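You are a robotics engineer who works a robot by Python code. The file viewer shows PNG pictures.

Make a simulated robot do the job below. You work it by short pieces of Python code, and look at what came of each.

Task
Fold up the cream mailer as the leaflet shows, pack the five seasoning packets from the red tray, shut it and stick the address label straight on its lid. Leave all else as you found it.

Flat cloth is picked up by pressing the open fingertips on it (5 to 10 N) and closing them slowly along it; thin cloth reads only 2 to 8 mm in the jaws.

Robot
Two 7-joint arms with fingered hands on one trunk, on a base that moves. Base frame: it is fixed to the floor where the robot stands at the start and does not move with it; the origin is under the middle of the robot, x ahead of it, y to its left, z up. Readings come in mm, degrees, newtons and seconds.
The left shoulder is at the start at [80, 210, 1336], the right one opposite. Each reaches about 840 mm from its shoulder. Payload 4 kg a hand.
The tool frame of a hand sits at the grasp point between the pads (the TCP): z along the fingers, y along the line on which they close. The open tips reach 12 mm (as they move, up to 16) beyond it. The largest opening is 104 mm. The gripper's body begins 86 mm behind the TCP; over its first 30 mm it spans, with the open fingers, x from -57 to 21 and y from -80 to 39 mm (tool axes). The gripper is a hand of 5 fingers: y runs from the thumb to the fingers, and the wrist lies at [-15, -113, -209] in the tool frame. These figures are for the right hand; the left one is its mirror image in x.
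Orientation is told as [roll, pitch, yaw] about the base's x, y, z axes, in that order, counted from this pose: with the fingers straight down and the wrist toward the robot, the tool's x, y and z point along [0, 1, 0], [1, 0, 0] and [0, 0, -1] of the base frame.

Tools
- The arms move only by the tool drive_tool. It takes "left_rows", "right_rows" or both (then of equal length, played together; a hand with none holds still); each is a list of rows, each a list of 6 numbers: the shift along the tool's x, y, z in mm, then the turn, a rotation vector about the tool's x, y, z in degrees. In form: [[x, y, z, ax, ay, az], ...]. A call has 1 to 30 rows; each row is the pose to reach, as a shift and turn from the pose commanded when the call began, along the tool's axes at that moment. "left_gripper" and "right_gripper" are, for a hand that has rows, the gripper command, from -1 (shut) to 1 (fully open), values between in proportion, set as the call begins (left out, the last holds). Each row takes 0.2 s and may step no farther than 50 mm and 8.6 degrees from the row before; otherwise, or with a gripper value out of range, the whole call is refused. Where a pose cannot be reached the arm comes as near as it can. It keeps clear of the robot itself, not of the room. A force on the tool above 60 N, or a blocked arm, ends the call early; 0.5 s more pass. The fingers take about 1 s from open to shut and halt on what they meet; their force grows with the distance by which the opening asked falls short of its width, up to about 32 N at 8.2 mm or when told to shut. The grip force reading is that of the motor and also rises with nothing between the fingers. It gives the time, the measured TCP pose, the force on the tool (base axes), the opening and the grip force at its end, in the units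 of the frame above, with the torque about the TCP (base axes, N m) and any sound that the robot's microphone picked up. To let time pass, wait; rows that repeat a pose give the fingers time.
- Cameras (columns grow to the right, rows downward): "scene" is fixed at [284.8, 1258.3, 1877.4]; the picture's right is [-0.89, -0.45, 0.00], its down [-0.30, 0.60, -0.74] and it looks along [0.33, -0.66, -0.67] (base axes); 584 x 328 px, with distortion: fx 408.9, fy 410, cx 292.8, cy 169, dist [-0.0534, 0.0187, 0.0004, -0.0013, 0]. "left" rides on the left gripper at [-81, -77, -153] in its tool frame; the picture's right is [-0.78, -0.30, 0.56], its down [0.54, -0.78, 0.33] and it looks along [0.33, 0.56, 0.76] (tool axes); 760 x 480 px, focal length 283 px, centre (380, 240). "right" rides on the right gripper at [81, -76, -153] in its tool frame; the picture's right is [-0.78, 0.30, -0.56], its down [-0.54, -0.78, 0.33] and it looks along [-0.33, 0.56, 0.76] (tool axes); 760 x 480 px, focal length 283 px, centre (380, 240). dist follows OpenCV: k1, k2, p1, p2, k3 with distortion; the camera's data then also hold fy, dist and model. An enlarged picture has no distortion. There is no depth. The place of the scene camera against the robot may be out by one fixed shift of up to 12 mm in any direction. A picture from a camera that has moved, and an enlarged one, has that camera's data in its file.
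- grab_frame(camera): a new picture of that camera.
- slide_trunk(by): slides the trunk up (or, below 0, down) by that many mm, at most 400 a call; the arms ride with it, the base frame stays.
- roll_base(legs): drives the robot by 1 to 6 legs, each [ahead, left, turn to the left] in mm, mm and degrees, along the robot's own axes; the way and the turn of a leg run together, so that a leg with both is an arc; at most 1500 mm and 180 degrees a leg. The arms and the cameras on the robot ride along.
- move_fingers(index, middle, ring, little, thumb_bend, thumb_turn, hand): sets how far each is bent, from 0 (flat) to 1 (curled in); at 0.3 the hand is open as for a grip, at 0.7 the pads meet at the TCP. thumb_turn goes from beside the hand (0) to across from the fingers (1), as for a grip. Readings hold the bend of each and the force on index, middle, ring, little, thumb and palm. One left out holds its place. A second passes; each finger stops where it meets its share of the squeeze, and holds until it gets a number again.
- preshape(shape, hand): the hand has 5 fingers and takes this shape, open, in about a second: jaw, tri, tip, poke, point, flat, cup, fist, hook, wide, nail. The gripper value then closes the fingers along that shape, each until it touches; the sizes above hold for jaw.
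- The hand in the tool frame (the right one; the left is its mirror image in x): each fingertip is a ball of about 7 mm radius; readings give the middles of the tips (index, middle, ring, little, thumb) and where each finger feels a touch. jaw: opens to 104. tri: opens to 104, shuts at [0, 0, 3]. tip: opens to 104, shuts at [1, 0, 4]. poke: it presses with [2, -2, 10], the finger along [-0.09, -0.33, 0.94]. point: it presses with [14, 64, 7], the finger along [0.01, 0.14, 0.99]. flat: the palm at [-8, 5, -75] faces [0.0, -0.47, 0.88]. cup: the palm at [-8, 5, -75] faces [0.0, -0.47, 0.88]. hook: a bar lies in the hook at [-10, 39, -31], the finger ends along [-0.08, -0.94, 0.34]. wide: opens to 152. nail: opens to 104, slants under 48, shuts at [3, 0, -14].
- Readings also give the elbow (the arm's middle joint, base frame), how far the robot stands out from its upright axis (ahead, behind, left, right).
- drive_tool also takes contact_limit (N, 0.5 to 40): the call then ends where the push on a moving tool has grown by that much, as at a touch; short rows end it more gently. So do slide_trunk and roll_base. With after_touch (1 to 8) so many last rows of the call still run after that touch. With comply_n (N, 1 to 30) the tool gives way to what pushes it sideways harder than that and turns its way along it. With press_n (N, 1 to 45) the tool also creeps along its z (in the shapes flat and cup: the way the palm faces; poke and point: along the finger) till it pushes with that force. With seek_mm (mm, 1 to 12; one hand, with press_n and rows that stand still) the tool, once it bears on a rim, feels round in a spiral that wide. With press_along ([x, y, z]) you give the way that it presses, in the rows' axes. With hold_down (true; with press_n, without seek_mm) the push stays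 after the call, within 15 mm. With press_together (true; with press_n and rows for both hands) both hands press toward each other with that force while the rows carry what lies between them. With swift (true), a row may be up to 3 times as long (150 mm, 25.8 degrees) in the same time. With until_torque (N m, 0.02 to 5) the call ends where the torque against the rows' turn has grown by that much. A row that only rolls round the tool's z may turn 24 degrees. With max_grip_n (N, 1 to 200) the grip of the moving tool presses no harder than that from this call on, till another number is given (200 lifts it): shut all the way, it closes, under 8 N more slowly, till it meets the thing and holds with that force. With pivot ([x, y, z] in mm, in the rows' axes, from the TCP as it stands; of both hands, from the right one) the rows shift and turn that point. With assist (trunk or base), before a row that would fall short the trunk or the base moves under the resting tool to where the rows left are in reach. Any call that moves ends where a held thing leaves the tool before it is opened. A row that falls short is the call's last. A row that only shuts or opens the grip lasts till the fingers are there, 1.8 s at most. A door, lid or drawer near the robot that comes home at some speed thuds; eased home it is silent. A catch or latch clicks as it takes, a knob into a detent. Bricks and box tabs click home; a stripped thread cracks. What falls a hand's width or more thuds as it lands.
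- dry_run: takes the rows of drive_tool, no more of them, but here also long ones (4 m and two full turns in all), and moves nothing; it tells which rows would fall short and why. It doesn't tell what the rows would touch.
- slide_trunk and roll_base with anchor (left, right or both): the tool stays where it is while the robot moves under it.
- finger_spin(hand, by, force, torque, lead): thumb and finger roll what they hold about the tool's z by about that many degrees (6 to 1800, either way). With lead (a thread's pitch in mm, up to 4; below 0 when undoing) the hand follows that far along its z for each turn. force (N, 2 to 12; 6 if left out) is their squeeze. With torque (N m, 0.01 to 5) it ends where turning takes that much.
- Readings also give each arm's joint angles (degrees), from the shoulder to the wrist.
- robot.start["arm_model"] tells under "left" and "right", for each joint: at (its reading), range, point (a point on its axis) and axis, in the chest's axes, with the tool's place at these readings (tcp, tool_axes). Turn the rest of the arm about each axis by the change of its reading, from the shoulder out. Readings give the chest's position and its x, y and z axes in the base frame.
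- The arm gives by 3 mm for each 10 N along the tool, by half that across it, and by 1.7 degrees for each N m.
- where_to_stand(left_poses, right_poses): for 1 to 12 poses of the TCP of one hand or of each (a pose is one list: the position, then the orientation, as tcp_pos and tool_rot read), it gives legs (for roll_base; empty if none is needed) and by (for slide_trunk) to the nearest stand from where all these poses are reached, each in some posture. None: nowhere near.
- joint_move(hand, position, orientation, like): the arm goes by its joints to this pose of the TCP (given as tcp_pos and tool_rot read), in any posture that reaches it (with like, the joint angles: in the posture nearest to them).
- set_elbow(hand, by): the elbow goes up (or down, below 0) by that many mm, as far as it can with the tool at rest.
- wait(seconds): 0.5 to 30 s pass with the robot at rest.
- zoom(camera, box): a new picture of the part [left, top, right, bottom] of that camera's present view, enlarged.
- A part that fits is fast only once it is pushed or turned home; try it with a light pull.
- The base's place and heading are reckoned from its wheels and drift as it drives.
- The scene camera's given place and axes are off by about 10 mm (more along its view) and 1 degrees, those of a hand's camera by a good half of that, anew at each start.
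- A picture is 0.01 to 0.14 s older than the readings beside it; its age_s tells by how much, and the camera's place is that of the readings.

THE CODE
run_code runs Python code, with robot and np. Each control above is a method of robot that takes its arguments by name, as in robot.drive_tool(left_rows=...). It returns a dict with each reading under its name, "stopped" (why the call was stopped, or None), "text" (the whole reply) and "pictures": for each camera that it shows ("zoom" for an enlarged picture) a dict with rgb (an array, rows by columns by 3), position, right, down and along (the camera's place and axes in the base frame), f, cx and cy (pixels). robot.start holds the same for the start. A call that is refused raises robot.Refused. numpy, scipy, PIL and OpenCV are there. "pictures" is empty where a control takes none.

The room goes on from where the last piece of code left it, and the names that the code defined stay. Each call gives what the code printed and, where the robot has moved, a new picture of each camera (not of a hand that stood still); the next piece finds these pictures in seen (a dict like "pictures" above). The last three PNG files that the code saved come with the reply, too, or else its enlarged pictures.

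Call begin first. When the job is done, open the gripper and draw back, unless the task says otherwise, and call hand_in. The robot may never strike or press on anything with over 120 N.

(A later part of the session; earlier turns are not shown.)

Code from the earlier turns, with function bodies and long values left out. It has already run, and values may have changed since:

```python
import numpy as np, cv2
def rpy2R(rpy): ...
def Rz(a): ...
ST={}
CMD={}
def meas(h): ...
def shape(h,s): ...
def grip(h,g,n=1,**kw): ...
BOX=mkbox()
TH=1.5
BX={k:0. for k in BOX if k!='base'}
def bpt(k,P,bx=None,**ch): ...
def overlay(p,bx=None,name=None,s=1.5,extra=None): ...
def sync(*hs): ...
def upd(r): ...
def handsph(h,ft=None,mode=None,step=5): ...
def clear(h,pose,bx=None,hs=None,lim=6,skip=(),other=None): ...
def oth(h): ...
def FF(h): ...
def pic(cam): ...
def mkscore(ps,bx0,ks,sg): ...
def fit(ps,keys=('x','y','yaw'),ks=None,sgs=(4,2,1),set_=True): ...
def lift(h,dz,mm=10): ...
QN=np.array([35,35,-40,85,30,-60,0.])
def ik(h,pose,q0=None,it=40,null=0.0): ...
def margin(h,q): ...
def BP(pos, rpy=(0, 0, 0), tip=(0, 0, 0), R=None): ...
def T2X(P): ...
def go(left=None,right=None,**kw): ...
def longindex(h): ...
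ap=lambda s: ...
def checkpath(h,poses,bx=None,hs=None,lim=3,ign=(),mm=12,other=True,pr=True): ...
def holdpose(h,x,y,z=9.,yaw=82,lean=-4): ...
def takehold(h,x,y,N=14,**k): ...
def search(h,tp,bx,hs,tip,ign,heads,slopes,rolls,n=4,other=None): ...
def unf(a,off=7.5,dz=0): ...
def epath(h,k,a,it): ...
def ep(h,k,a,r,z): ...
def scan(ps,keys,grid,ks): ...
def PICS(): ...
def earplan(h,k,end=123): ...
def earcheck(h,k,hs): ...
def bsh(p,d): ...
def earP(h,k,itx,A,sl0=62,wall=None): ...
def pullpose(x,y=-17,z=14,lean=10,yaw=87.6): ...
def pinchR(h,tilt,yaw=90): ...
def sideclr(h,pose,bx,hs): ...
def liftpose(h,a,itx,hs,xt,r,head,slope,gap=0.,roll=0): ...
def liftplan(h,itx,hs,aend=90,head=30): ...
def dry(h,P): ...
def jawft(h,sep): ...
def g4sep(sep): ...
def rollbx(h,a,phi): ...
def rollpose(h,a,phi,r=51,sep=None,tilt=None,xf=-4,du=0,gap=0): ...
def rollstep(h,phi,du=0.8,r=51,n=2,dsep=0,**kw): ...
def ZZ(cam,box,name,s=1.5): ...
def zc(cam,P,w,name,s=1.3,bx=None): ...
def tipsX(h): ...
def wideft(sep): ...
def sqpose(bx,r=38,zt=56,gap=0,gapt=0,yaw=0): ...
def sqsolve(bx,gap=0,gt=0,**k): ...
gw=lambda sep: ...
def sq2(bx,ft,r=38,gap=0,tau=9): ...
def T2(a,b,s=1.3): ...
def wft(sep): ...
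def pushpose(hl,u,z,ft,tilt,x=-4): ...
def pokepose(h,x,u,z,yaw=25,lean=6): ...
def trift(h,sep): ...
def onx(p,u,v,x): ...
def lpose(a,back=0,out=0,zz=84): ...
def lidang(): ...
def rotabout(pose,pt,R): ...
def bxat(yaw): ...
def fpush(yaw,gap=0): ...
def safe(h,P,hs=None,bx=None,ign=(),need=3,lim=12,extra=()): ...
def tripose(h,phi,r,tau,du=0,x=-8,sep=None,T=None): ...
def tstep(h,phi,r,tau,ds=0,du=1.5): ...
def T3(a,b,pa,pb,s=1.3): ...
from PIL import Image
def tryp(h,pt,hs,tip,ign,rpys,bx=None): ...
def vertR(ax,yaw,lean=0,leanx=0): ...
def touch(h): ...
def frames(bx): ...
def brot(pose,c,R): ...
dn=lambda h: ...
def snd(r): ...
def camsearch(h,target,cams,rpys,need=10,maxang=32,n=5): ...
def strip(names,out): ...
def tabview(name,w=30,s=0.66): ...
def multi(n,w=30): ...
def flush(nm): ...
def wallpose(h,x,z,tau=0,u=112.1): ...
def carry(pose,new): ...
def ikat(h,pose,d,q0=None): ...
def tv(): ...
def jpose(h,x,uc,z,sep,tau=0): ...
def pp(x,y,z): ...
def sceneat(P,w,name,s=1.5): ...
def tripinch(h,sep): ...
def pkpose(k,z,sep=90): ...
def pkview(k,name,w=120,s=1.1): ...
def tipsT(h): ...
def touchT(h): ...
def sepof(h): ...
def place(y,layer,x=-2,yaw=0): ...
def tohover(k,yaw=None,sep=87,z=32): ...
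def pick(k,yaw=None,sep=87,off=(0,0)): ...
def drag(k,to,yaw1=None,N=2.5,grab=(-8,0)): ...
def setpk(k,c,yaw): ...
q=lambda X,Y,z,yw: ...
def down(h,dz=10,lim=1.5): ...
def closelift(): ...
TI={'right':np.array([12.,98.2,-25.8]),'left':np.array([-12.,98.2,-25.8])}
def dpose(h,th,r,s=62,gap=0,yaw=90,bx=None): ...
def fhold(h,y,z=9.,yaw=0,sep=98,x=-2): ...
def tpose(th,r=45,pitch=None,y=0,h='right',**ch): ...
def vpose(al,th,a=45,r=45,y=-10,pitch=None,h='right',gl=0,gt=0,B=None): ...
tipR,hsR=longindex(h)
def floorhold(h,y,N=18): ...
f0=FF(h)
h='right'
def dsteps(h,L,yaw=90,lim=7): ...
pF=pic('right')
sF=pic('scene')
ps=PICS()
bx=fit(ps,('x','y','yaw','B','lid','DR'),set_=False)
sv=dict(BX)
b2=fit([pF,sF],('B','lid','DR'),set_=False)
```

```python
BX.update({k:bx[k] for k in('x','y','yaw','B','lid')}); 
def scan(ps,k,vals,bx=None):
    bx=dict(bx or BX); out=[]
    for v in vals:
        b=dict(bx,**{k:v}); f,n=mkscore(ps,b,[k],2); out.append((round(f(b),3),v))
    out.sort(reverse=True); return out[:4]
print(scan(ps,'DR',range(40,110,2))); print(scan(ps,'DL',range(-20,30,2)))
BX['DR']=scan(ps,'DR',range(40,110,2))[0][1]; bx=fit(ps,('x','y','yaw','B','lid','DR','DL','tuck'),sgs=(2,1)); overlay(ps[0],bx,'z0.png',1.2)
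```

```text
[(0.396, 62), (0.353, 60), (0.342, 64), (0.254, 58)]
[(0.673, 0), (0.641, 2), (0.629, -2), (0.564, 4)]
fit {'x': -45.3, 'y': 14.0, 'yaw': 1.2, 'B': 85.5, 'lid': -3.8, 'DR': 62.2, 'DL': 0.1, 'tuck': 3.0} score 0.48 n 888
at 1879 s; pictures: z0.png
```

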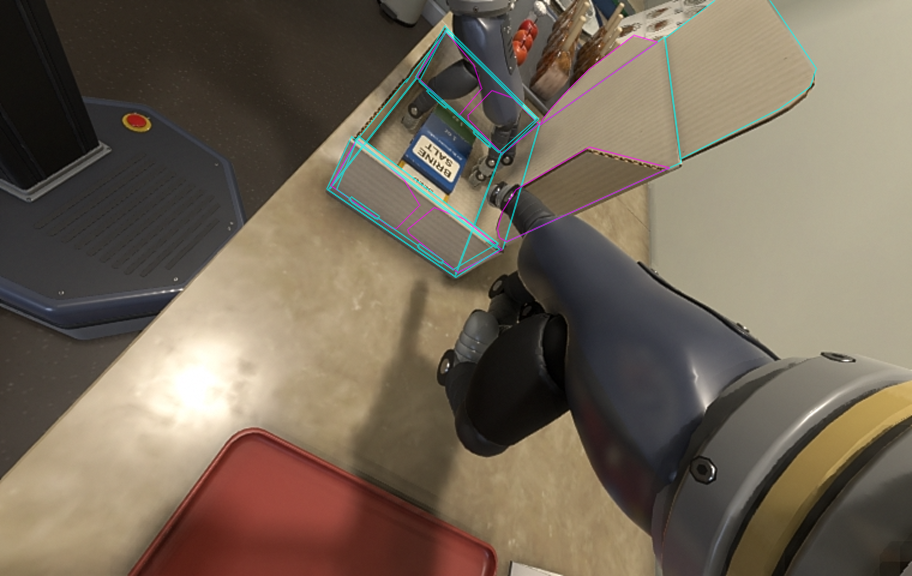

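```python
sv=dict(BX); best=None
for l0 in(-20,-10,0):
    BX.update(sv); BX.update(lid=l0,DR=110,roll=-2.)
    b2=fit([pF,sF],('x','y','yaw','roll','B','lid'),ks=[k for k in BOX if k!='DR'],set_=False); print(scan([pF,sF],'DR',range(80,135,2),b2))
    f,n=mkscore([pF,sF],b2,list(BOX),1.5); sc=f(b2)
    if best is None or sc>best[0]: best=(sc,dict(b2,DR=scan([pF,sF],'DR',range(80,135,2),b2)[0][1]))
BX.update(sv); overlay(pF,best[1],'z0.png',1.2); overlay(sF,best[1],'z1.png',1.4)
```

```text
fit {'x': -43.1, 'y': 10.6, 'yaw': 0.7, 'roll': -2.8, 'B': 88.6, 'lid': -14.6} score 0.40 n 542
[(0.573, 128), (0.553, 126), (0.536, 130), (0.514, 124)]
fit {'x': -43.1, 'y': 10.5, 'yaw': 0.7, 'roll': -2.9, 'B': 88.6, 'lid': -14.5} score 0.41 n 536
[(0.573, 128), (0.552, 126), (0.536, 130), (0.513, 124)]
fit {'x': -43.2, 'y': 10.8, 'yaw': 0.8, 'roll': -2.8, 'B': 87.9, 'lid': -13.5} score 0.41 n 539
[(0.568, 128), (0.552, 126), (0.53, 130), (0.519, 124)]
at 1879 s; pictures: z0.png, z1.png
```

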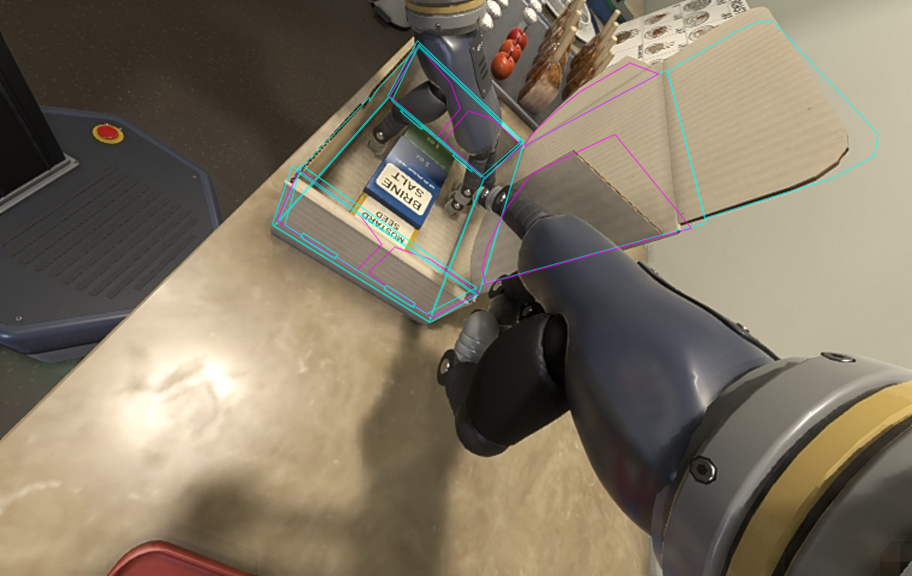

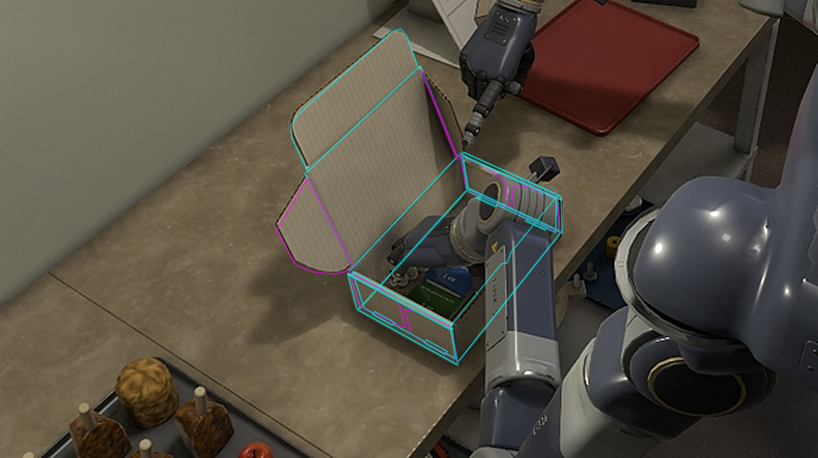

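```python
h='right'
def dpose2(h,th,r,lam,z=152,yaw=None,gap=0):
    sg=1 if h=='left' else -1; K='DL' if sg>0 else 'DR'; ch={K:th,'lid':90-BX['B']-lam}
    g=lambda s:T2X(bpt(K,[145+s,sg*(103.5+r),-(TH/2+8.25+gap)],**ch)); a,b_=g(50),g(100); f=a+(b_-a)*(z-a[2])/(b_[2]-a[2])
    yw=np.interp(th,[0,60,90,132],[100,95,85,58]) if yaw is None else yaw
    return BP(f,(0,0,-sg*yw),tip=TI[h]),dict(BX,**ch),f
def dsteps2(h,L,lim=7,z=152):
    for t,r_,lam in L:
        p,b_,f=dpose2(h,t,r_,lam,z); r=go(**{h:p},mm=4,deg=3,hold=1); print(t,f.round(),r['stopped'],(FF(h)-f0).round(1),ST[h+'_finger forces'][:1],tipsX(h)[0].round(1),FF('left' if h=='right' else 'right'))
        if r['stopped'] or np.linalg.norm(FF(h)-f0)>lim: return False
    return True
LS=[(66,46,8),(80,45,5),(92,44,6),(106,45,10),(120,46,14),(132,48,18)]
for t,r_,lam in LS:
    p,b_,f=dpose2(h,t,r_,lam); print(t,f.round(),clear(h,p,b_,hsR,lim=12,other=oth(h)))
p0=dpose2(h,62,46,8,gap=12)[0]; P=[bsh(p0,[0,-15,0]),p0]; safe(h,P,hsR,need=4,extra=[dpose2(h,*a)[0] for a in LS]); go(right=P,mm=10,hold=1); f0=FF(h)
ok=dsteps2(h,LS)
upd(robot.wait(seconds=1.5)); pF=pic('right'); sF=pic('scene'); Image.fromarray(pF['rgb']).save('z0.png'); Image.fromarray(sF['rgb']).save('z1.png')
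dsteps2(h,[(118,46,14),(100,45,10),(80,45,8)]); go(right=bsh(CMD[h],[-15,-30,0]),mm=8,hold=2)
ps=PICS(); bx=fit(ps,('x','y','yaw','B','lid'),ks=[k for k in BOX if k!='DR']); sc=scan(ps,'DR',range(50,120,2)); print(sc); BX['DR']=sc[0][1]; overlay(ps[0],BX,'z2.png',1.2)
```

```text
66 [  52. -130.  152.] {('ix2', 'DR'): -2.2, ('ix1', 'DR'): 11.8}
80 [  44. -119.  152.] {('ix2', 'DR'): -2.2}
92 [  44. -110.  152.] {('ix2', 'DR'): -2.2}
106 [ 48. -99. 152.] {('ix2', 'DR'): -2.1}
120 [ 54. -88. 152.] {('ix2', 'DR'): -1.9}
132 [ 62. -78. 152.] {('ix2', 'DR'): -1.6}
safe right min 9.6 {('ix2', 'DR'): (9.6, 0)} 
66 [  52. -130.  152.] None [ 0.6 -0.7 -0.2] [0.4] [  51.4 -128.6  156.5] [ 0.3  0.8 18.6]
80 [  44. -119.  152.] None [ 0.6 -0.9  0.8] [0.6] [  45.4 -114.   161.3] [-0.1  0.4 18.1]
92 [  44. -110.  152.] None [ 1.3 -1.4  0.1] [1.0] [  45.5 -105.9  156.7] [ 0.8  0.1 17.7]
106 [ 48. -99. 152.] None [-0.6 -1.6  0.5] [1.4] [ 43.7 -99.3 151.5] [-0.4  0.3 16.6]
120 [ 54. -88. 152.] None [ 1.  -2.1 -0.1] [2.0] [ 53.3 -88.  151.8] [ 0.8  0.6 17.2]
132 [ 62. -78. 152.] None [-0.5 -0.6  1.7] [2.8] [ 61.2 -65.2 166.5] [ 0.9 -0.9 16.9]
118 [ 54. -89. 152.] None [-0.5 -0.5  0.2] [0.8] [ 46.8 -81.6 159.7] [ 0.3 -0.5 17.6]
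100 [  47. -104.  152.] None [-0.7 -1.   1.9] [2.2] [  44.3 -103.5  156.5] [ 0.5  0.  17.9]
80 [  48. -119.  152.] None [ 0.9 -0.6  0. ] [0.0] [  49.2 -115.9  157. ] [ 0.3  0.5 17.2]
fit {'x': -44.9, 'y': 13.5, 'yaw': 1.0, 'B': 87.2, 'lid': -11.7} score 0.47 n 790
[(0.466, 92), (0.462, 90), (0.454, 94), (0.433, 88)]
at 1900 s; pictures: scene, right, z0.png, z1.png, z2.png
```

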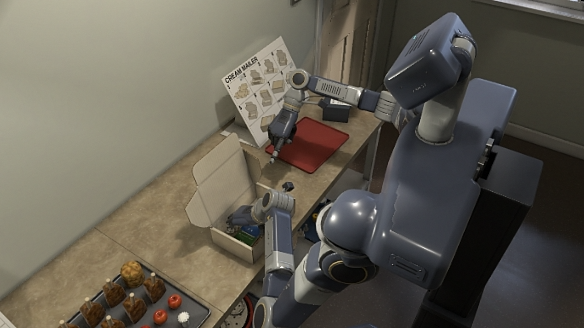

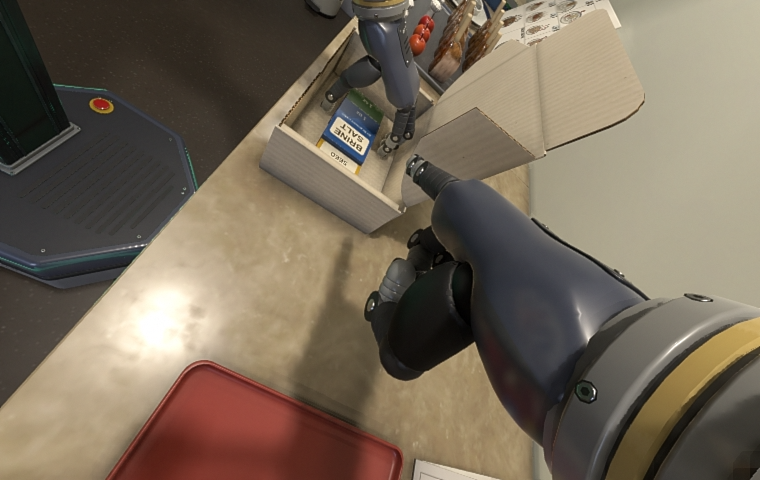

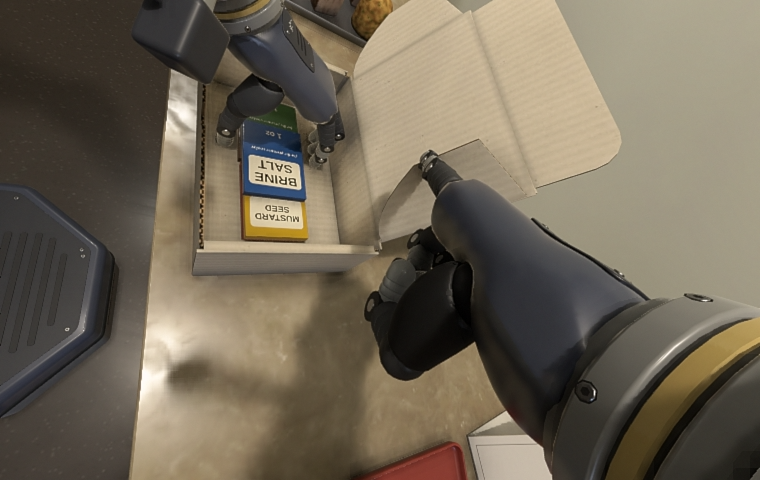

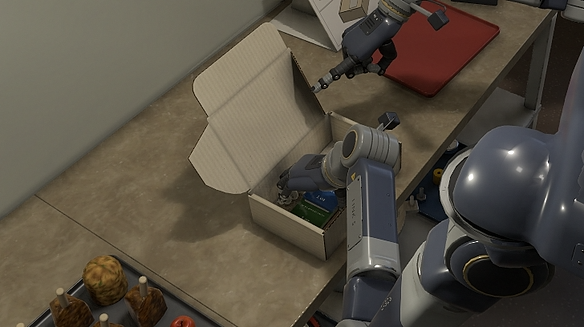

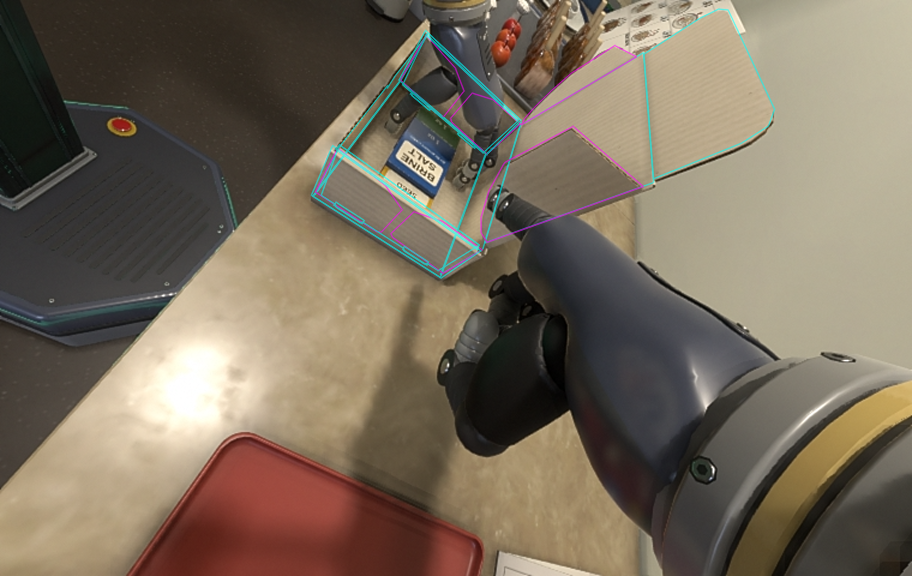

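```python
def unhold(h,y):
    lift(h,12,mm=3); sync(h)
    P=[fhold(h,y,90,x=-3),fhold(h,y,150,x=-14)]; safe(h,P,need=3,ign=[('*','base'),('*','table')],lim=20)
    for i in range(2):
        r=go(**{h:P},mm=14)
        if not r['stopped']: break
h='right'; P=[bsh(CMD[h],[-60,-40,40]),BP([-90,-200,200],(0,0,30))]; safe(h,P,hsR,need=8); go(right=P,mm=22)
shape(h,'jaw'); grip(h,1,3); grip(h,g4sep(98),2); print(ST['right_fingertips'])
unhold('left',25)
h='left'; P=[BP([-60,170,200],(0,0,-45)),BP([-20,290,170],(0,0,-90))]; safe(h,P,need=8); go(left=P,mm=22)
grip(h,1,3); tipL,hsL=longindex(h); TI['left']=tipL
ps=PICS(); bx=fit(ps,('x','y','yaw','B','lid','DR','DL'),sgs=(2,1))
floorhold('right',-22)
```

```text
safe right min 12 {} 
[[6.0, 48.4, 4.4], [-11.2, 48.1, 4.3], [-27.5, 49.8, 0.1], [-42.7, 50.4, -15.0], [0.0, -46.8, 3.4]]
  >> stopped in row 4 (left hand): the held thing left the tool; the commanded pose is now the measured one
  sync left [1.6 0.1]
safe left min 7.9 {('th2', 'F'): (7.9, 2), ('th1', 'F'): (7.9, 2), ('md1', 'B'): (9.8, 0), ('md0', 'B'): (9.8, 0), ('md1', 'lid'): (10.5, 0)} 
safe left min 12 {} 
fing 4 [[-11.5, 95.8, -25.0], [9.2, -3.4, -47.3], [24.8, -7.6, -55.4], [37.4, -9.2, -61.9], [-6.2, -2.6, -40.9]]
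fit {'x': -42.6, 'y': 14.5, 'yaw': 1.1, 'B': 85.4, 'lid': -7.8, 'DR': 97.3, 'DL': 4.5} score 0.49 n 1260
safe right min 1.9 {('lt2', 'DR'): (1.9, 17), ('th2', 'F'): (6.1, 31), ('th1', 'F'): (6.1, 31), ('rg2', 'DR'): (6.8, 15), ('rg1', 'DR'): (6.8, 15)} 
Traceback (most recent call last):
  File "code245", line 13, in <module>
    floorhold('right',-22)
    ~~~~~~~~~^^^^^^^^^^^^^
  File "code238", line 2, in floorhold
    P=[fhold(h,y,140,x=-12),fhold(h,y,90,x=-3),fhold(h,y,16,x=-3)]; safe(h,P,need=3,ign=[('*','base'),('*','table')],lim=20)
                                                                    ~~~~^^^^^^^^^^^^^^^^^^^^^^^^^^^^^^^^^^^^^^^^^^^^^^^^^^^^
  File "code152", line 11, in safe
    if m<need or not ok: raise RuntimeError('path not safe')
                         ^^^^^^^^^^^^^^^^^^^^^^^^^^^^^^^^^^^
RuntimeError: path not safe
at 1930 s; pictures: scene, right, left, 2096_zoom.png
```

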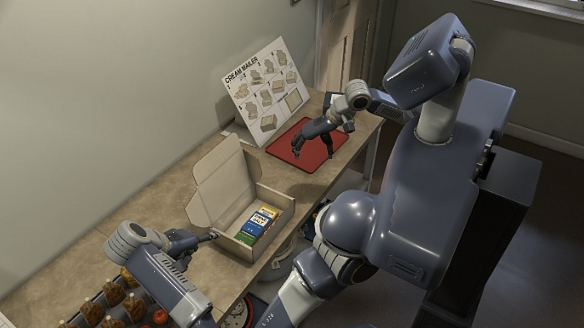

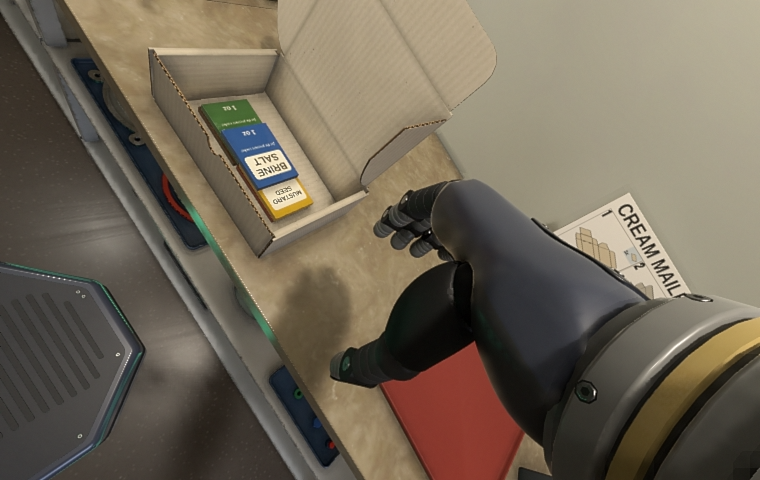

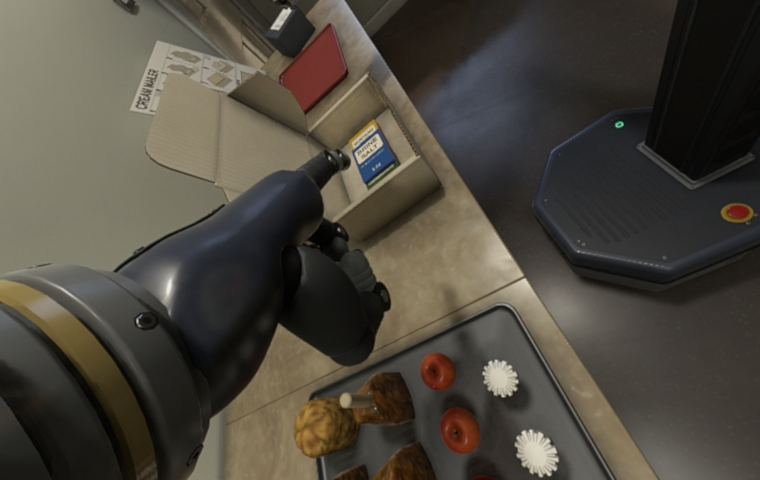

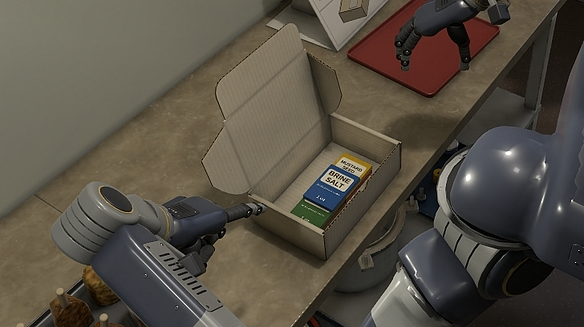

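```python
h='right'; P=[fhold(h,-15,165,x=-75)]; safe(h,P,need=8); go(right=P,mm=22)
floorhold('right',-15)
h='left'; TI[h]=np.array([-11.8,95.,-23.5]); print(ST['left_fingertips'][0])
LS=[(6,52,11),(20,52,5),(35,50,-1),(50,48,0),(66,46,3),(80,45,6),(92,44,9),(106,45,13),(120,46,17),(130,47,21)]
for t,r_,lam in LS:
    p,b_,f=dpose2(h,t,r_,lam,z=145); q_,e=ik(h,p,QN,null=1); print(t,f.round(),clear(h,p,b_,hsL,lim=12,other=oth(h)),e,round(margin(h,q_)))
p0=dpose2(h,4,52,12.4,z=145,gap=10)[0]; P=[bsh(p0,[-60,55,10]),bsh(p0,[5,45,0]),p0]; safe(h,P,hsL,need=4,lim=20,extra=[dpose2(h,*a,z=145)[0] for a in LS]); go(left=P,mm=18,hold=2); f0=FF(h)
print(tipsX(h)[0].round(1),FF('right'))
```

```text
safe right min 12 {} 
safe right min 6.1 {('th2', 'F'): (6.1, 17), ('th1', 'F'): (6.1, 17), ('th0', 'F'): (9.6, 20), ('md2', 'B'): (13.2, 20), ('md1', 'B'): (13.2, 20)} 
None [-0.9 -0.3 -0.3] [0.0, 0.0, 0.1, 0.0, 0.0, 0.0]
  !off right [6.1 0.8]
hold right [-2.3 -0.9 18. ] [0.1, 10.2, 0.0, 0.1, 7.7, 0.0] [[49.3, -12.2, 8.5], [49.2, -29.3, 9.1], [-49.9, -18.1, 9.4]]
[-11.5, 95.8, -25.0]
6 [ 97. 156. 145.] {('ix2', 'DL'): 0.3, ('ix1', 'DL'): 2.5} 0.0 19
20 [ 76. 155. 145.] {('ix2', 'DL'): 0.3, ('ix1', 'DL'): 6.6} 0.0 22
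35 [ 56. 149. 145.] {('ix2', 'DL'): 0.2, ('ix1', 'DL'): 10.7} 0.0 24
50 [ 48. 141. 145.] {('ix2', 'DL'): 0.0} 0.0 25
66 [ 45. 130. 145.] {('ix2', 'DL'): -0.2} 0.0 28
80 [ 44. 119. 145.] {('ix2', 'DL'): -0.3} 0.0 30
92 [ 47. 110. 145.] {('ix2', 'DL'): -0.3} 0.0 32
106 [ 50.  99. 145.] {('ix2', 'DL'): -0.2} 0.0 35
120 [ 56.  88. 145.] {('ix2', 'DL'): -0.1} 0.0 37
130 [ 64.  80. 145.] {('ix2', 'DL'): 0.0} 0.0 38
safe left min 10.7 {('ix2', 'DL'): (10.7, 22), ('ix1', 'DL'): (11.6, 22)} left hand would fall short: row 2 (row 2: joint 4 at its end (1 is at the shoulder); short by 4.0 mm and 0.0 degrees; another posture of the arm reaches the last pose; with assist the robot looks for a place from which the rows are in reach)
left fingertips at the last pose, as now bent (base frame)
Traceback (most recent call last):
  File "code246", line 7, in <module>
    p0=dpose2(h,4,52,12.4,z=145,gap=10)[0]; P=[bsh(p0,[-60,55,10]),bsh(p0,[5,45,0]),p0]; safe(h,P,hsL,need=4,lim=20,extra=[dpose2(h,*a,z=145)[0] for a in LS]); go(left=P,mm=18,hold=2); f0=FF(h)
                                                                                         ~~~~^^^^^^^^^^^^^^^^^^^^^^^^^^^^^^^^^^^^^^^^^^^^^^^^^^^^^^^^^^^^^^^^^
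  File "code152", line 11, in safe
    if m<need or not ok: raise RuntimeError('path not safe')
                         ^^^^^^^^^^^^^^^^^^^^^^^^^^^^^^^^^^^
RuntimeError: path not safe
at 1939 s; pictures: scene, right
```

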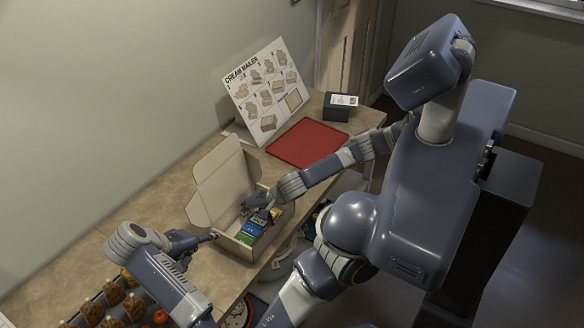

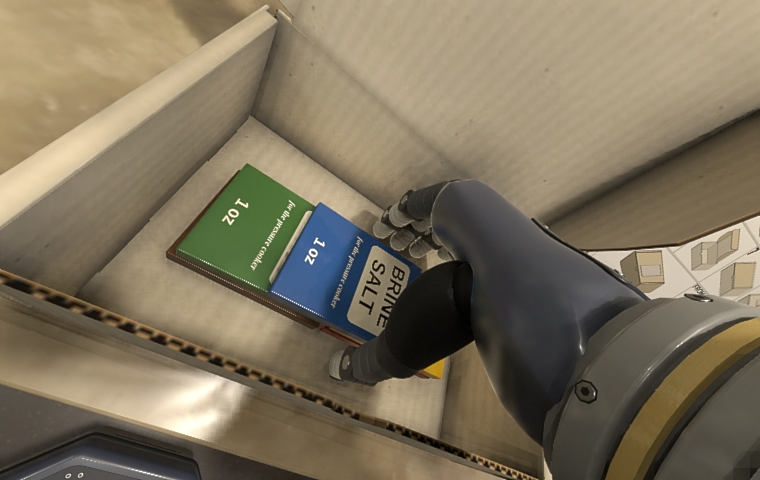

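```python
h='left'
p0=dpose2(h,4,52,12.4,z=145,gap=7,yaw=96)[0]; P=[bsh(p0,[-60,35,10]),bsh(p0,[-20,25,0]),bsh(p0,[0,22,0]),p0]; safe(h,P,hsL,need=4,lim=20,extra=[dpose2(h,*a,z=145)[0] for a in LS]); go(left=P,mm=15,hold=2); f0=FF(h)
print(tipsX(h)[0].round(1),FF('right'))
ok=dsteps2(h,LS[:3],z=145); pF=pic('left'); Image.fromarray(pF['rgb']).save('z0.png')
if ok: ok=dsteps2(h,LS[3:6],z=145)
sF=pic('scene'); Image.fromarray(sF['rgb']).save('z1.png')
```

```text
safe left min 6.4 {('ix2', 'DL'): (6.4, 15), ('ix1', 'DL'): (7.9, 20), ('ix0', 'DL'): (18.3, 20)} 
[108.  156.1 144.8] [-1.3 -0.  18.3]
6 [ 97. 156. 145.] None [ 1.1 -0.4  0.9] [0.7] [ 96.6 156.  146.7] [ 1.6  0.4 17.7]
20 [ 76. 155. 145.] None [ 1.   0.5 -0.1] [0.5] [ 78.6 148.6 151.8] [ 0.8  0.4 17.7]
35 [ 56. 149. 145.] None [1.2 0.5 1.2] [1.3] [ 51.9 143.7 156.1] [ 1.1  1.  16.4]
50 [ 48. 141. 145.] None [ 2.6 -1.1  0. ] [2.4] [ 47.6 133.1 153.2] [-0.3  1.  16.9]
66 [ 45. 130. 145.] None [1.7 0.6 2.7] [2.5] [ 40.8 130.6 145.1] [ 1.1 -0.1 18. ]
80 [ 44. 119. 145.] None [ 1.2 -0.7  0.9] [1.9] [ 57.4 128.  137.6] [ 0.7  0.6 17.8]
at 1954 s; pictures: scene, right, left, z0.png, z1.png
```

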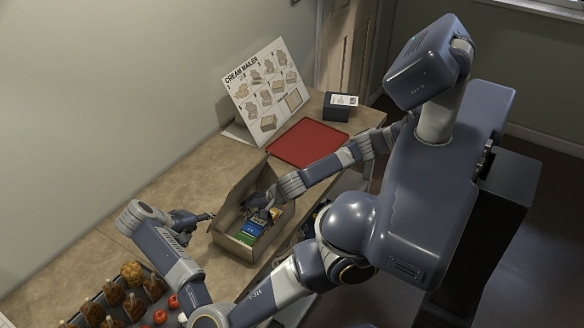

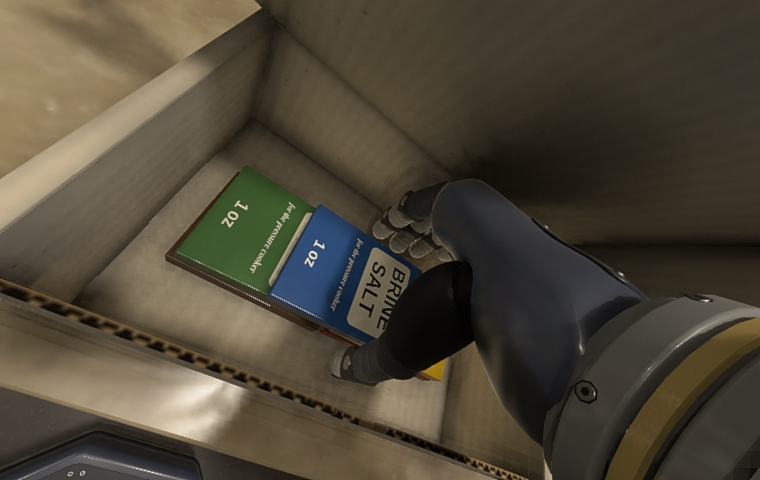

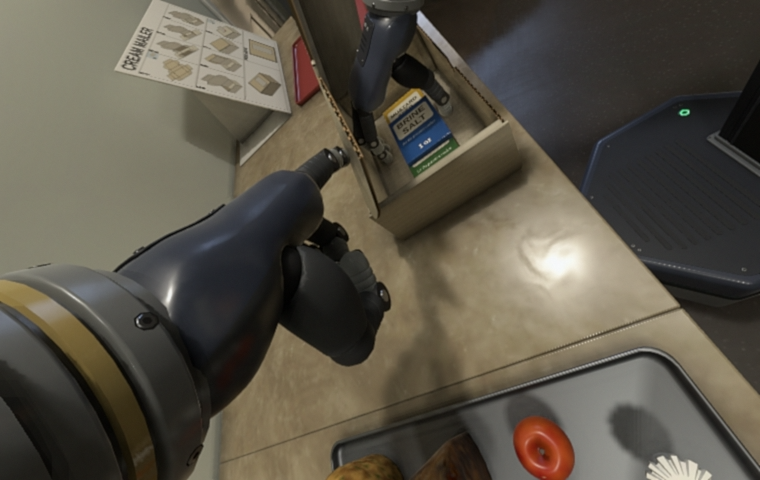

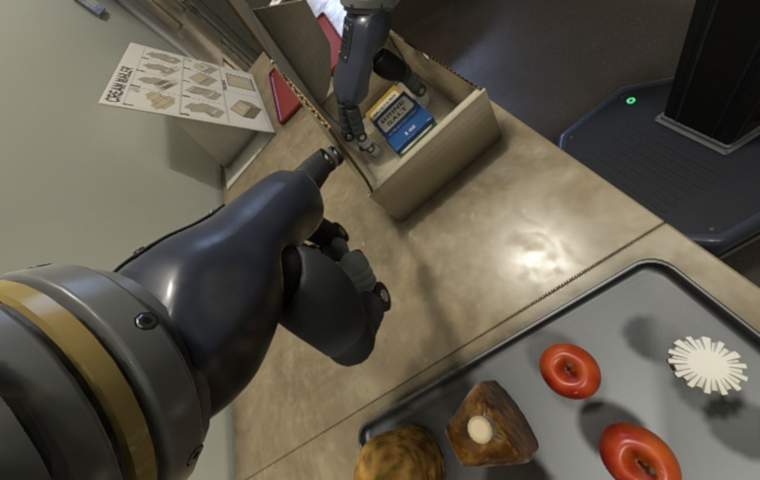

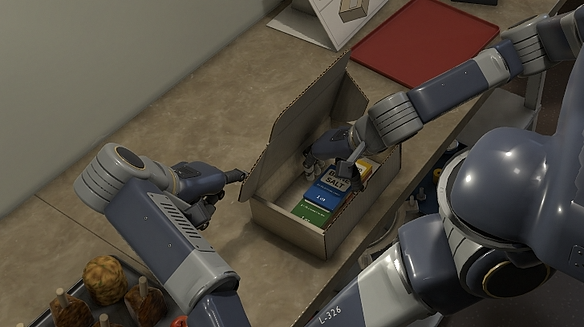

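```python
h='left'
r=go(left=[bsh(CMD[h],[20,25,0]),bsh(CMD[h],[30,62,0])],mm=6,hold=1); print(FF(h),FF('right'))
P=[BP([-10,290,175],(0,0,-90))]; go(left=P,mm=15,hold=1)
shape(h,'jaw'); grip(h,1,2); shape(h,'fist'); upd(robot.wait(seconds=1)); print(ST['left_fingertips'],ST['left_bend'])
hsF=handsph(h); S,N=hsF
for nm in('ix','md','rg','lt'):
    k=np.array([n.startswith(nm) for n in N]); i=np.argmax((S[:,1]+S[:,3])*k-1e3*(~k)); print(nm,S[i].round(1))
ps=PICS(); best=None
for l0 in(-8,4,14):
    BX['lid']=l0; b=fit(ps,('x','y','yaw','B','lid'),ks=[k for k in BOX if k!='DL'],set_=False); f,n=mkscore(ps,b,list(BOX),1.5)
    if best is None or f(b)>best[0]: best=(f(b),b)
BX.update(best[1]); sc=scan(ps,'DL',range(-10,60,2)); print(sc); BX['DL']=sc[0][1]; overlay(ps[2],BX,'z0.png',1.2); overlay(ps[1],BX,'z1.png',1.4)
```

```text
[-0.3  0.4 -0.1] [-0.5 -0.1 17.9]
[[-6.4, -5.7, -58.3], [9.0, -6.5, -58.2], [25.1, -11.0, -63.0], [37.5, -9.5, -66.9], [-20.1, 17.8, -19.3]] [1.0, 1.0, 1.0, 1.0, 0.85, 0.84]
ix [-10.   27.  -81.    9.5]
md [ 10.   30.  -79.    9.5]
rg [ 28.   26.  -82.    9.5]
lt [ 45.   18.  -85.    9.5]
fit {'x': -44.3, 'y': 12.9, 'yaw': 1.5, 'B': 91.1, 'lid': -37.5} score 0.40 n 811
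fit {'x': -44.2, 'y': 14.3, 'yaw': 1.2, 'B': 87.9, 'lid': 12.5} score 0.51 n 753
fit {'x': -44.2, 'y': 14.3, 'yaw': 1.2, 'B': 87.8, 'lid': 12.7} score 0.51 n 753
[(0.625, 6), (0.625, 4), (0.58, 8), (0.575, 2)]
at 1964 s; pictures: scene, left, z0.png, z1.png
```

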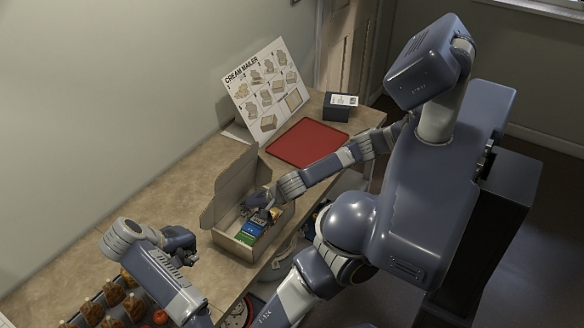

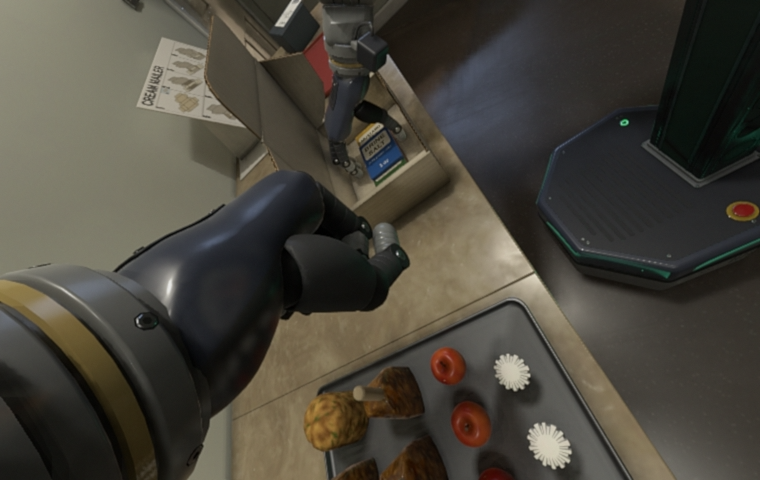

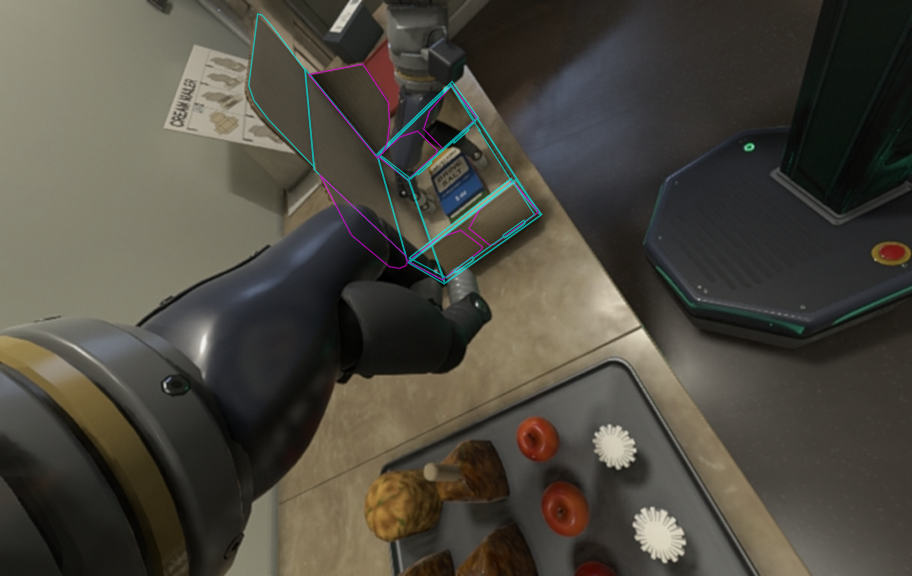

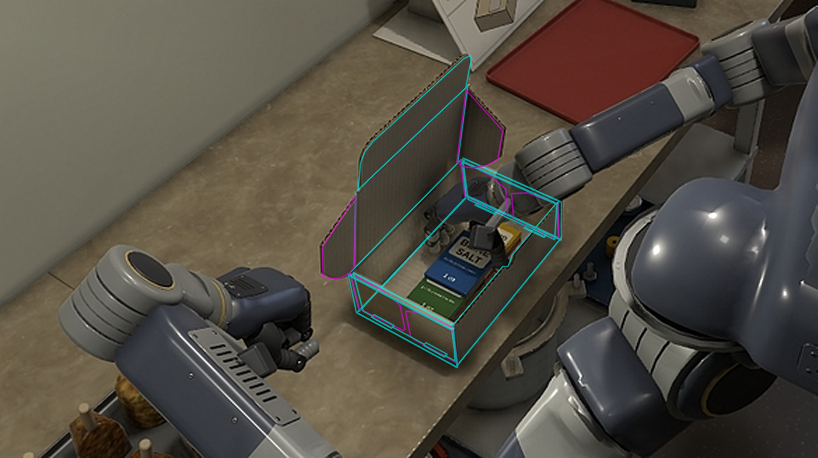

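```python
h='left'; shape(h,'jaw'); grip(h,g4sep(62),3); hsL=handsph(h); ixL=np.array(ST['left_fingertips'][0]); print(ST['left_fingertips'])
def epose(th,lam,yaw,z=150,back=24,gap=0,pitch=-60):
    ch={'DL':th,'lid':90-BX['B']-lam}; g=lambda s:T2X(bpt('DL',[145+s,166,-TH/2],**ch)); a,b_=g(63),g(116); E=a+(b_-a)*(z-a[2])/(b_[2]-a[2])
    R=Rz(yaw)@rpy2R([0,pitch,0]); n=R[:,0]; d=R[:,2]
    return BP(E+n*(8.3+gap)+d*back,R=R,tip=ixL),dict(BX,**ch),E
def fpose(th,r,lam,yaw=-22,z=145,gap=0,pitch=-60):
    ch={'DL':th,'lid':90-BX['B']-lam}; g=lambda s:T2X(bpt('DL',[145+s,103.5+r,-(TH/2+8.25+gap)],**ch)); a,b_=g(50),g(100); f=a+(b_-a)*(z-a[2])/(b_[2]-a[2])
    return BP(f,R=Rz(yaw)@rpy2R([0,pitch,0]),tip=ixL),dict(BX,**ch),f
E1=[epose(6,-10.5,-35,gap=7),epose(8,-12,-35),epose(20,-15,-33),epose(33,-14,-28),epose(46,-12,-24),epose(60,-10,-22,back=18)]
E2=[fpose(74,50,-8),fpose(88,48,-5),fpose(102,47,0),fpose(116,47,6),fpose(128,48,11)]
for p,b_,E in E1+E2:
    q_,e=ik(h,p,QN,null=1); c=clear(h,p,b_,hsL,lim=14,other=oth(h)); print(round(b_['DL']),E.round(),dict(sorted(c.items(),key=lambda kv:kv[1])[:5]),e,round(margin(h,q_)),clear('right',meas('right'),b_,lim=6).keys()-{(a,b) for a in('ix2','md2','rg2','th2') for b in('base','table')})
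```

```text
[[-5.7, 31.3, 3.1], [11.3, 30.3, 4.8], [26.7, 31.9, -0.2], [43.0, 32.3, -11.8], [-0.3, -31.1, 3.1]]
6 [ 55. 166. 150.] {('ix1', 'DL'): 5.6, ('ix0', 'DL'): 7.5, ('ix2', 'DL'): 8.0} 0.0 55 set()
8 [ 51. 165. 150.] {('ix1', 'DL'): -1.2, ('ix0', 'DL'): 1.8, ('ix2', 'DL'): 2.5} 0.0 55 set()
20 [ 33. 162. 150.] {('ix1', 'DL'): -1.0, ('ix0', 'DL'): 1.6, ('ix2', 'DL'): 2.5} 0.0 56 set()
33 [ 22. 156. 150.] {('ix1', 'DL'): -1.3, ('ix0', 'DL'): 1.2, ('ix2', 'DL'): 2.0} 0.0 54 set()
46 [ 14. 147. 150.] {('ix1', 'DL'): -1.6, ('ix0', 'DL'): 1.1, ('ix2', 'DL'): 1.2} 0.0 51 set()
60 [  8. 135. 150.] {('ix1', 'DL'): -1.3, ('ix2', 'DL'): -0.5, ('ix0', 'DL'): 5.2} 0.0 47 set()
74 [ 20. 125. 145.] {('ix2', 'DL'): 0.5, ('ix1', 'DL'): 0.6, ('ix0', 'DL'): 8.9} 0.0 44 set()
88 [ 22. 113. 145.] {('ix2', 'DL'): 0.5, ('ix1', 'DL'): 3.1, ('ix0', 'DL'): 12.2} 0.0 44 set()
102 [ 29. 102. 145.] {('ix2', 'DL'): 0.5, ('ix1', 'DL'): 6.0, ('th2', 'SL'): 11.6, ('th2', 'TL'): 11.6, ('th1', 'SL'): 12.5} 0.0 45 set()
116 [ 38.  90. 145.] {('ix2', 'DL'): 0.5, ('ix1', 'DL'): 9.3, ('md2', 'DL'): 11.1, ('th2', 'TL'): 11.3, ('th1', 'TL'): 11.3} 0.0 47 set()
128 [ 47.  80. 145.] {('ix2', 'DL'): 0.5, ('md2', 'DL'): 8.0, ('ix1', 'DL'): 12.1, ('th2', 'TL'): 12.6, ('th1', 'TL'): 12.6} 0.0 48 set()
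at 1967 s; pictures: scene, left
```

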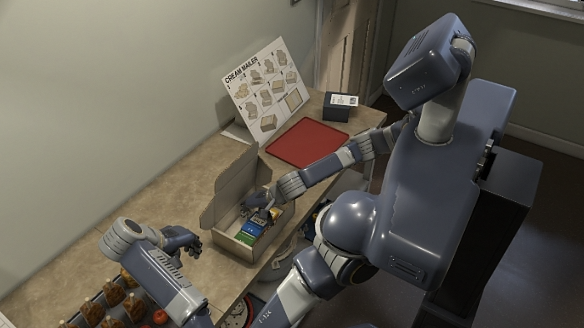

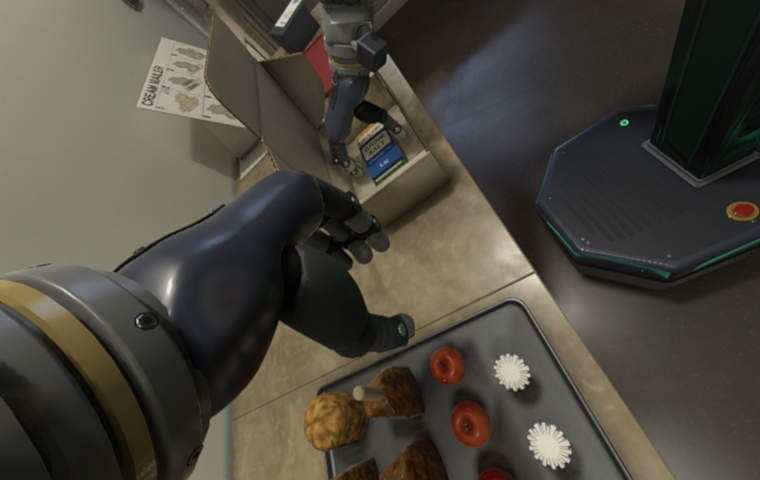

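```python
h='left'; p0=E1[0][0]
P=[bsh(p0,[-50,70,30]),bsh(p0,[5,35,0]),p0]; safe(h,P,hsL,need=4,lim=20,extra=[e[0] for e in E1+E2]); go(left=P,mm=18,deg=6,hold=2); f0=FF(h)
def esteps(h,L,lim=6.5):
    for p,b_,E in L:
        r=go(**{h:p},mm=3,deg=2,hold=1); print(round(b_['DL']),r['stopped'],(FF(h)-f0).round(1),ST[h+'_finger forces'],touch(h)[:1],FF('right'))
        if r['stopped'] or np.linalg.norm(FF(h)-f0)>lim: return False
    return True
ok=esteps(h,E1[1:4]); Image.fromarray(pic('left')['rgb']).save('z0.png'); Image.fromarray(pic('scene')['rgb']).save('z1.png')
```

```text
safe left min 5.5 {('ix1', 'DL'): (5.5, 31), ('ix0', 'DL'): (7.5, 31), ('ix2', 'DL'): (7.9, 31)} 
8 None [ 0.7  1.8 -0.4] [1.9, 0.0, 0.0, 0.0, 0.0, 0.1] [[53.4, 163.2, 158.0]] [ 1.   0.4 17. ]
20 None [ 1.8  1.9 -0.4] [2.4, 0.0, 0.0, 0.1, 0.1, 0.1] [[33.4, 160.5, 159.3]] [ 0.2 -0.8 17.6]
33 None [ 1.7  2.8 -0.9] [2.7, 0.0, 0.1, 0.0, 0.0, 0.0] [[21.7, 156.4, 158.7]] [ 0.6 -0.2 16.1]
at 1976 s; pictures: scene, left, z0.png, z1.png
```

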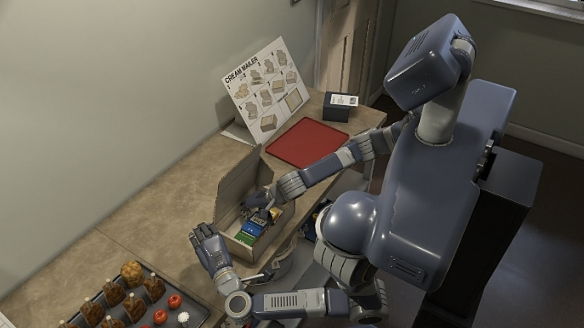

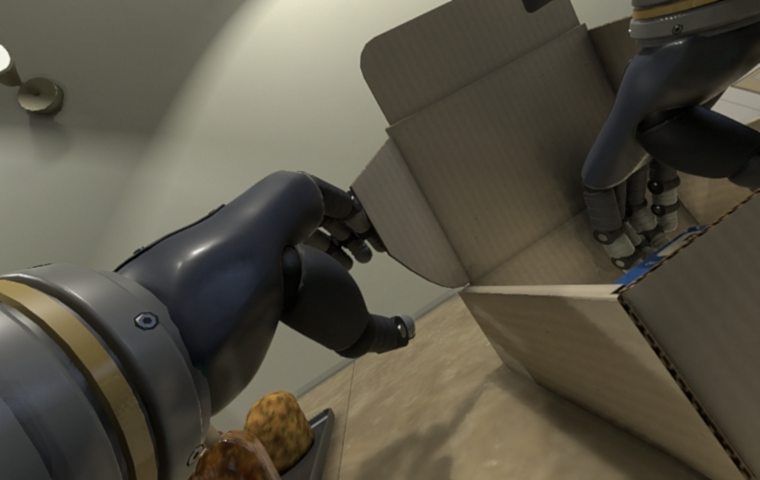

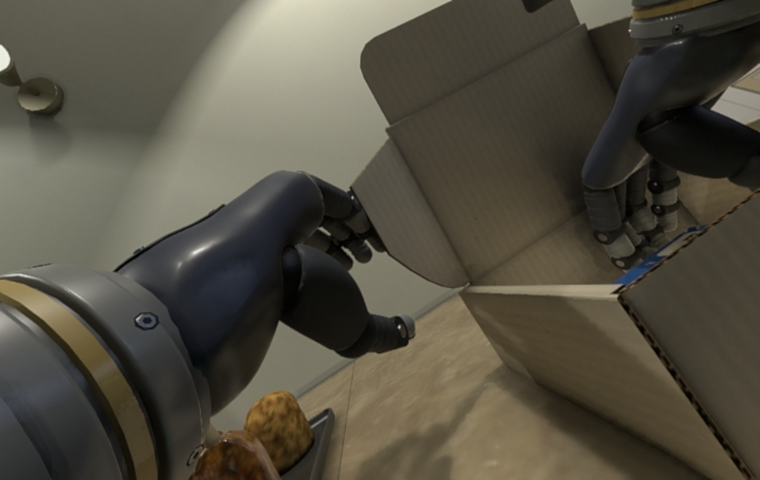

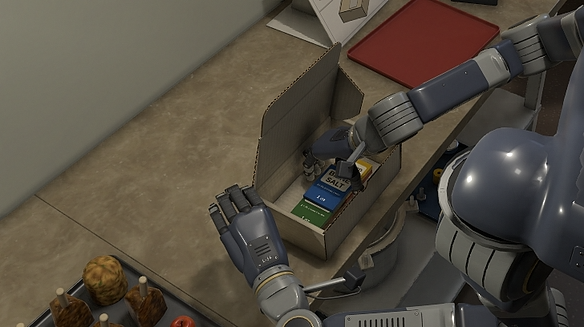

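```python
h='left'
ok=esteps(h,E1[4:]+E2[:3])
ps=PICS(); sv=dict(BX); BX.update(E2[2][1]); b=fit(ps,('x','y','yaw','B','lid'),ks=[k for k in BOX if k!='DL'],set_=False); sc=scan(ps,'DL',range(60,135,2),b); print(sc); b['DL']=sc[0][1]; BX.update(sv); overlay(ps[2],b,'z0.png',1.2); overlay(ps[1],b,'z1.png',1.4)
```

```text
46 None [ 1.5  3.  -0.7] [2.2, 0.0, 0.0, 0.1, 0.0, 0.0] [[13.0, 146.1, 160.5]] [ 0.8  0.4 16.8]
60 None [ 0.9  1.6 -0.5] [1.8, 0.0, 0.0, 0.0, 0.0, 0.0] [[1.3, 136.1, 163.1]] [ 0.4  1.  17.4]
74 None [ 1.9  2.  -0.1] [2.0, 0.0, 0.0, 0.0, 0.1, 0.1] [[19.0, 119.6, 144.7]] [ 0.4  0.6 17.2]
88 None [0.7 3.  0.5] [2.5, 0.1, 0.0, 0.0, 0.0, 0.0] [[26.4, 107.7, 144.2]] [-0.1  0.7 17.8]
102 None [-0.7  3.2  0.6] [2.7, 0.0, 0.0, 0.1, 0.1, 0.0] [[33.9, 94.8, 143.0]] [ 0.7  1.4 17.5]
fit {'x': -44.1, 'y': 12.9, 'yaw': 1.4, 'B': 88.3, 'lid': 7.5} score 0.47 n 552
[(0.652, 106), (0.649, 104), (0.494, 102), (0.486, 108)]
at 1984 s; pictures: scene, left, z0.png, z1.png
```

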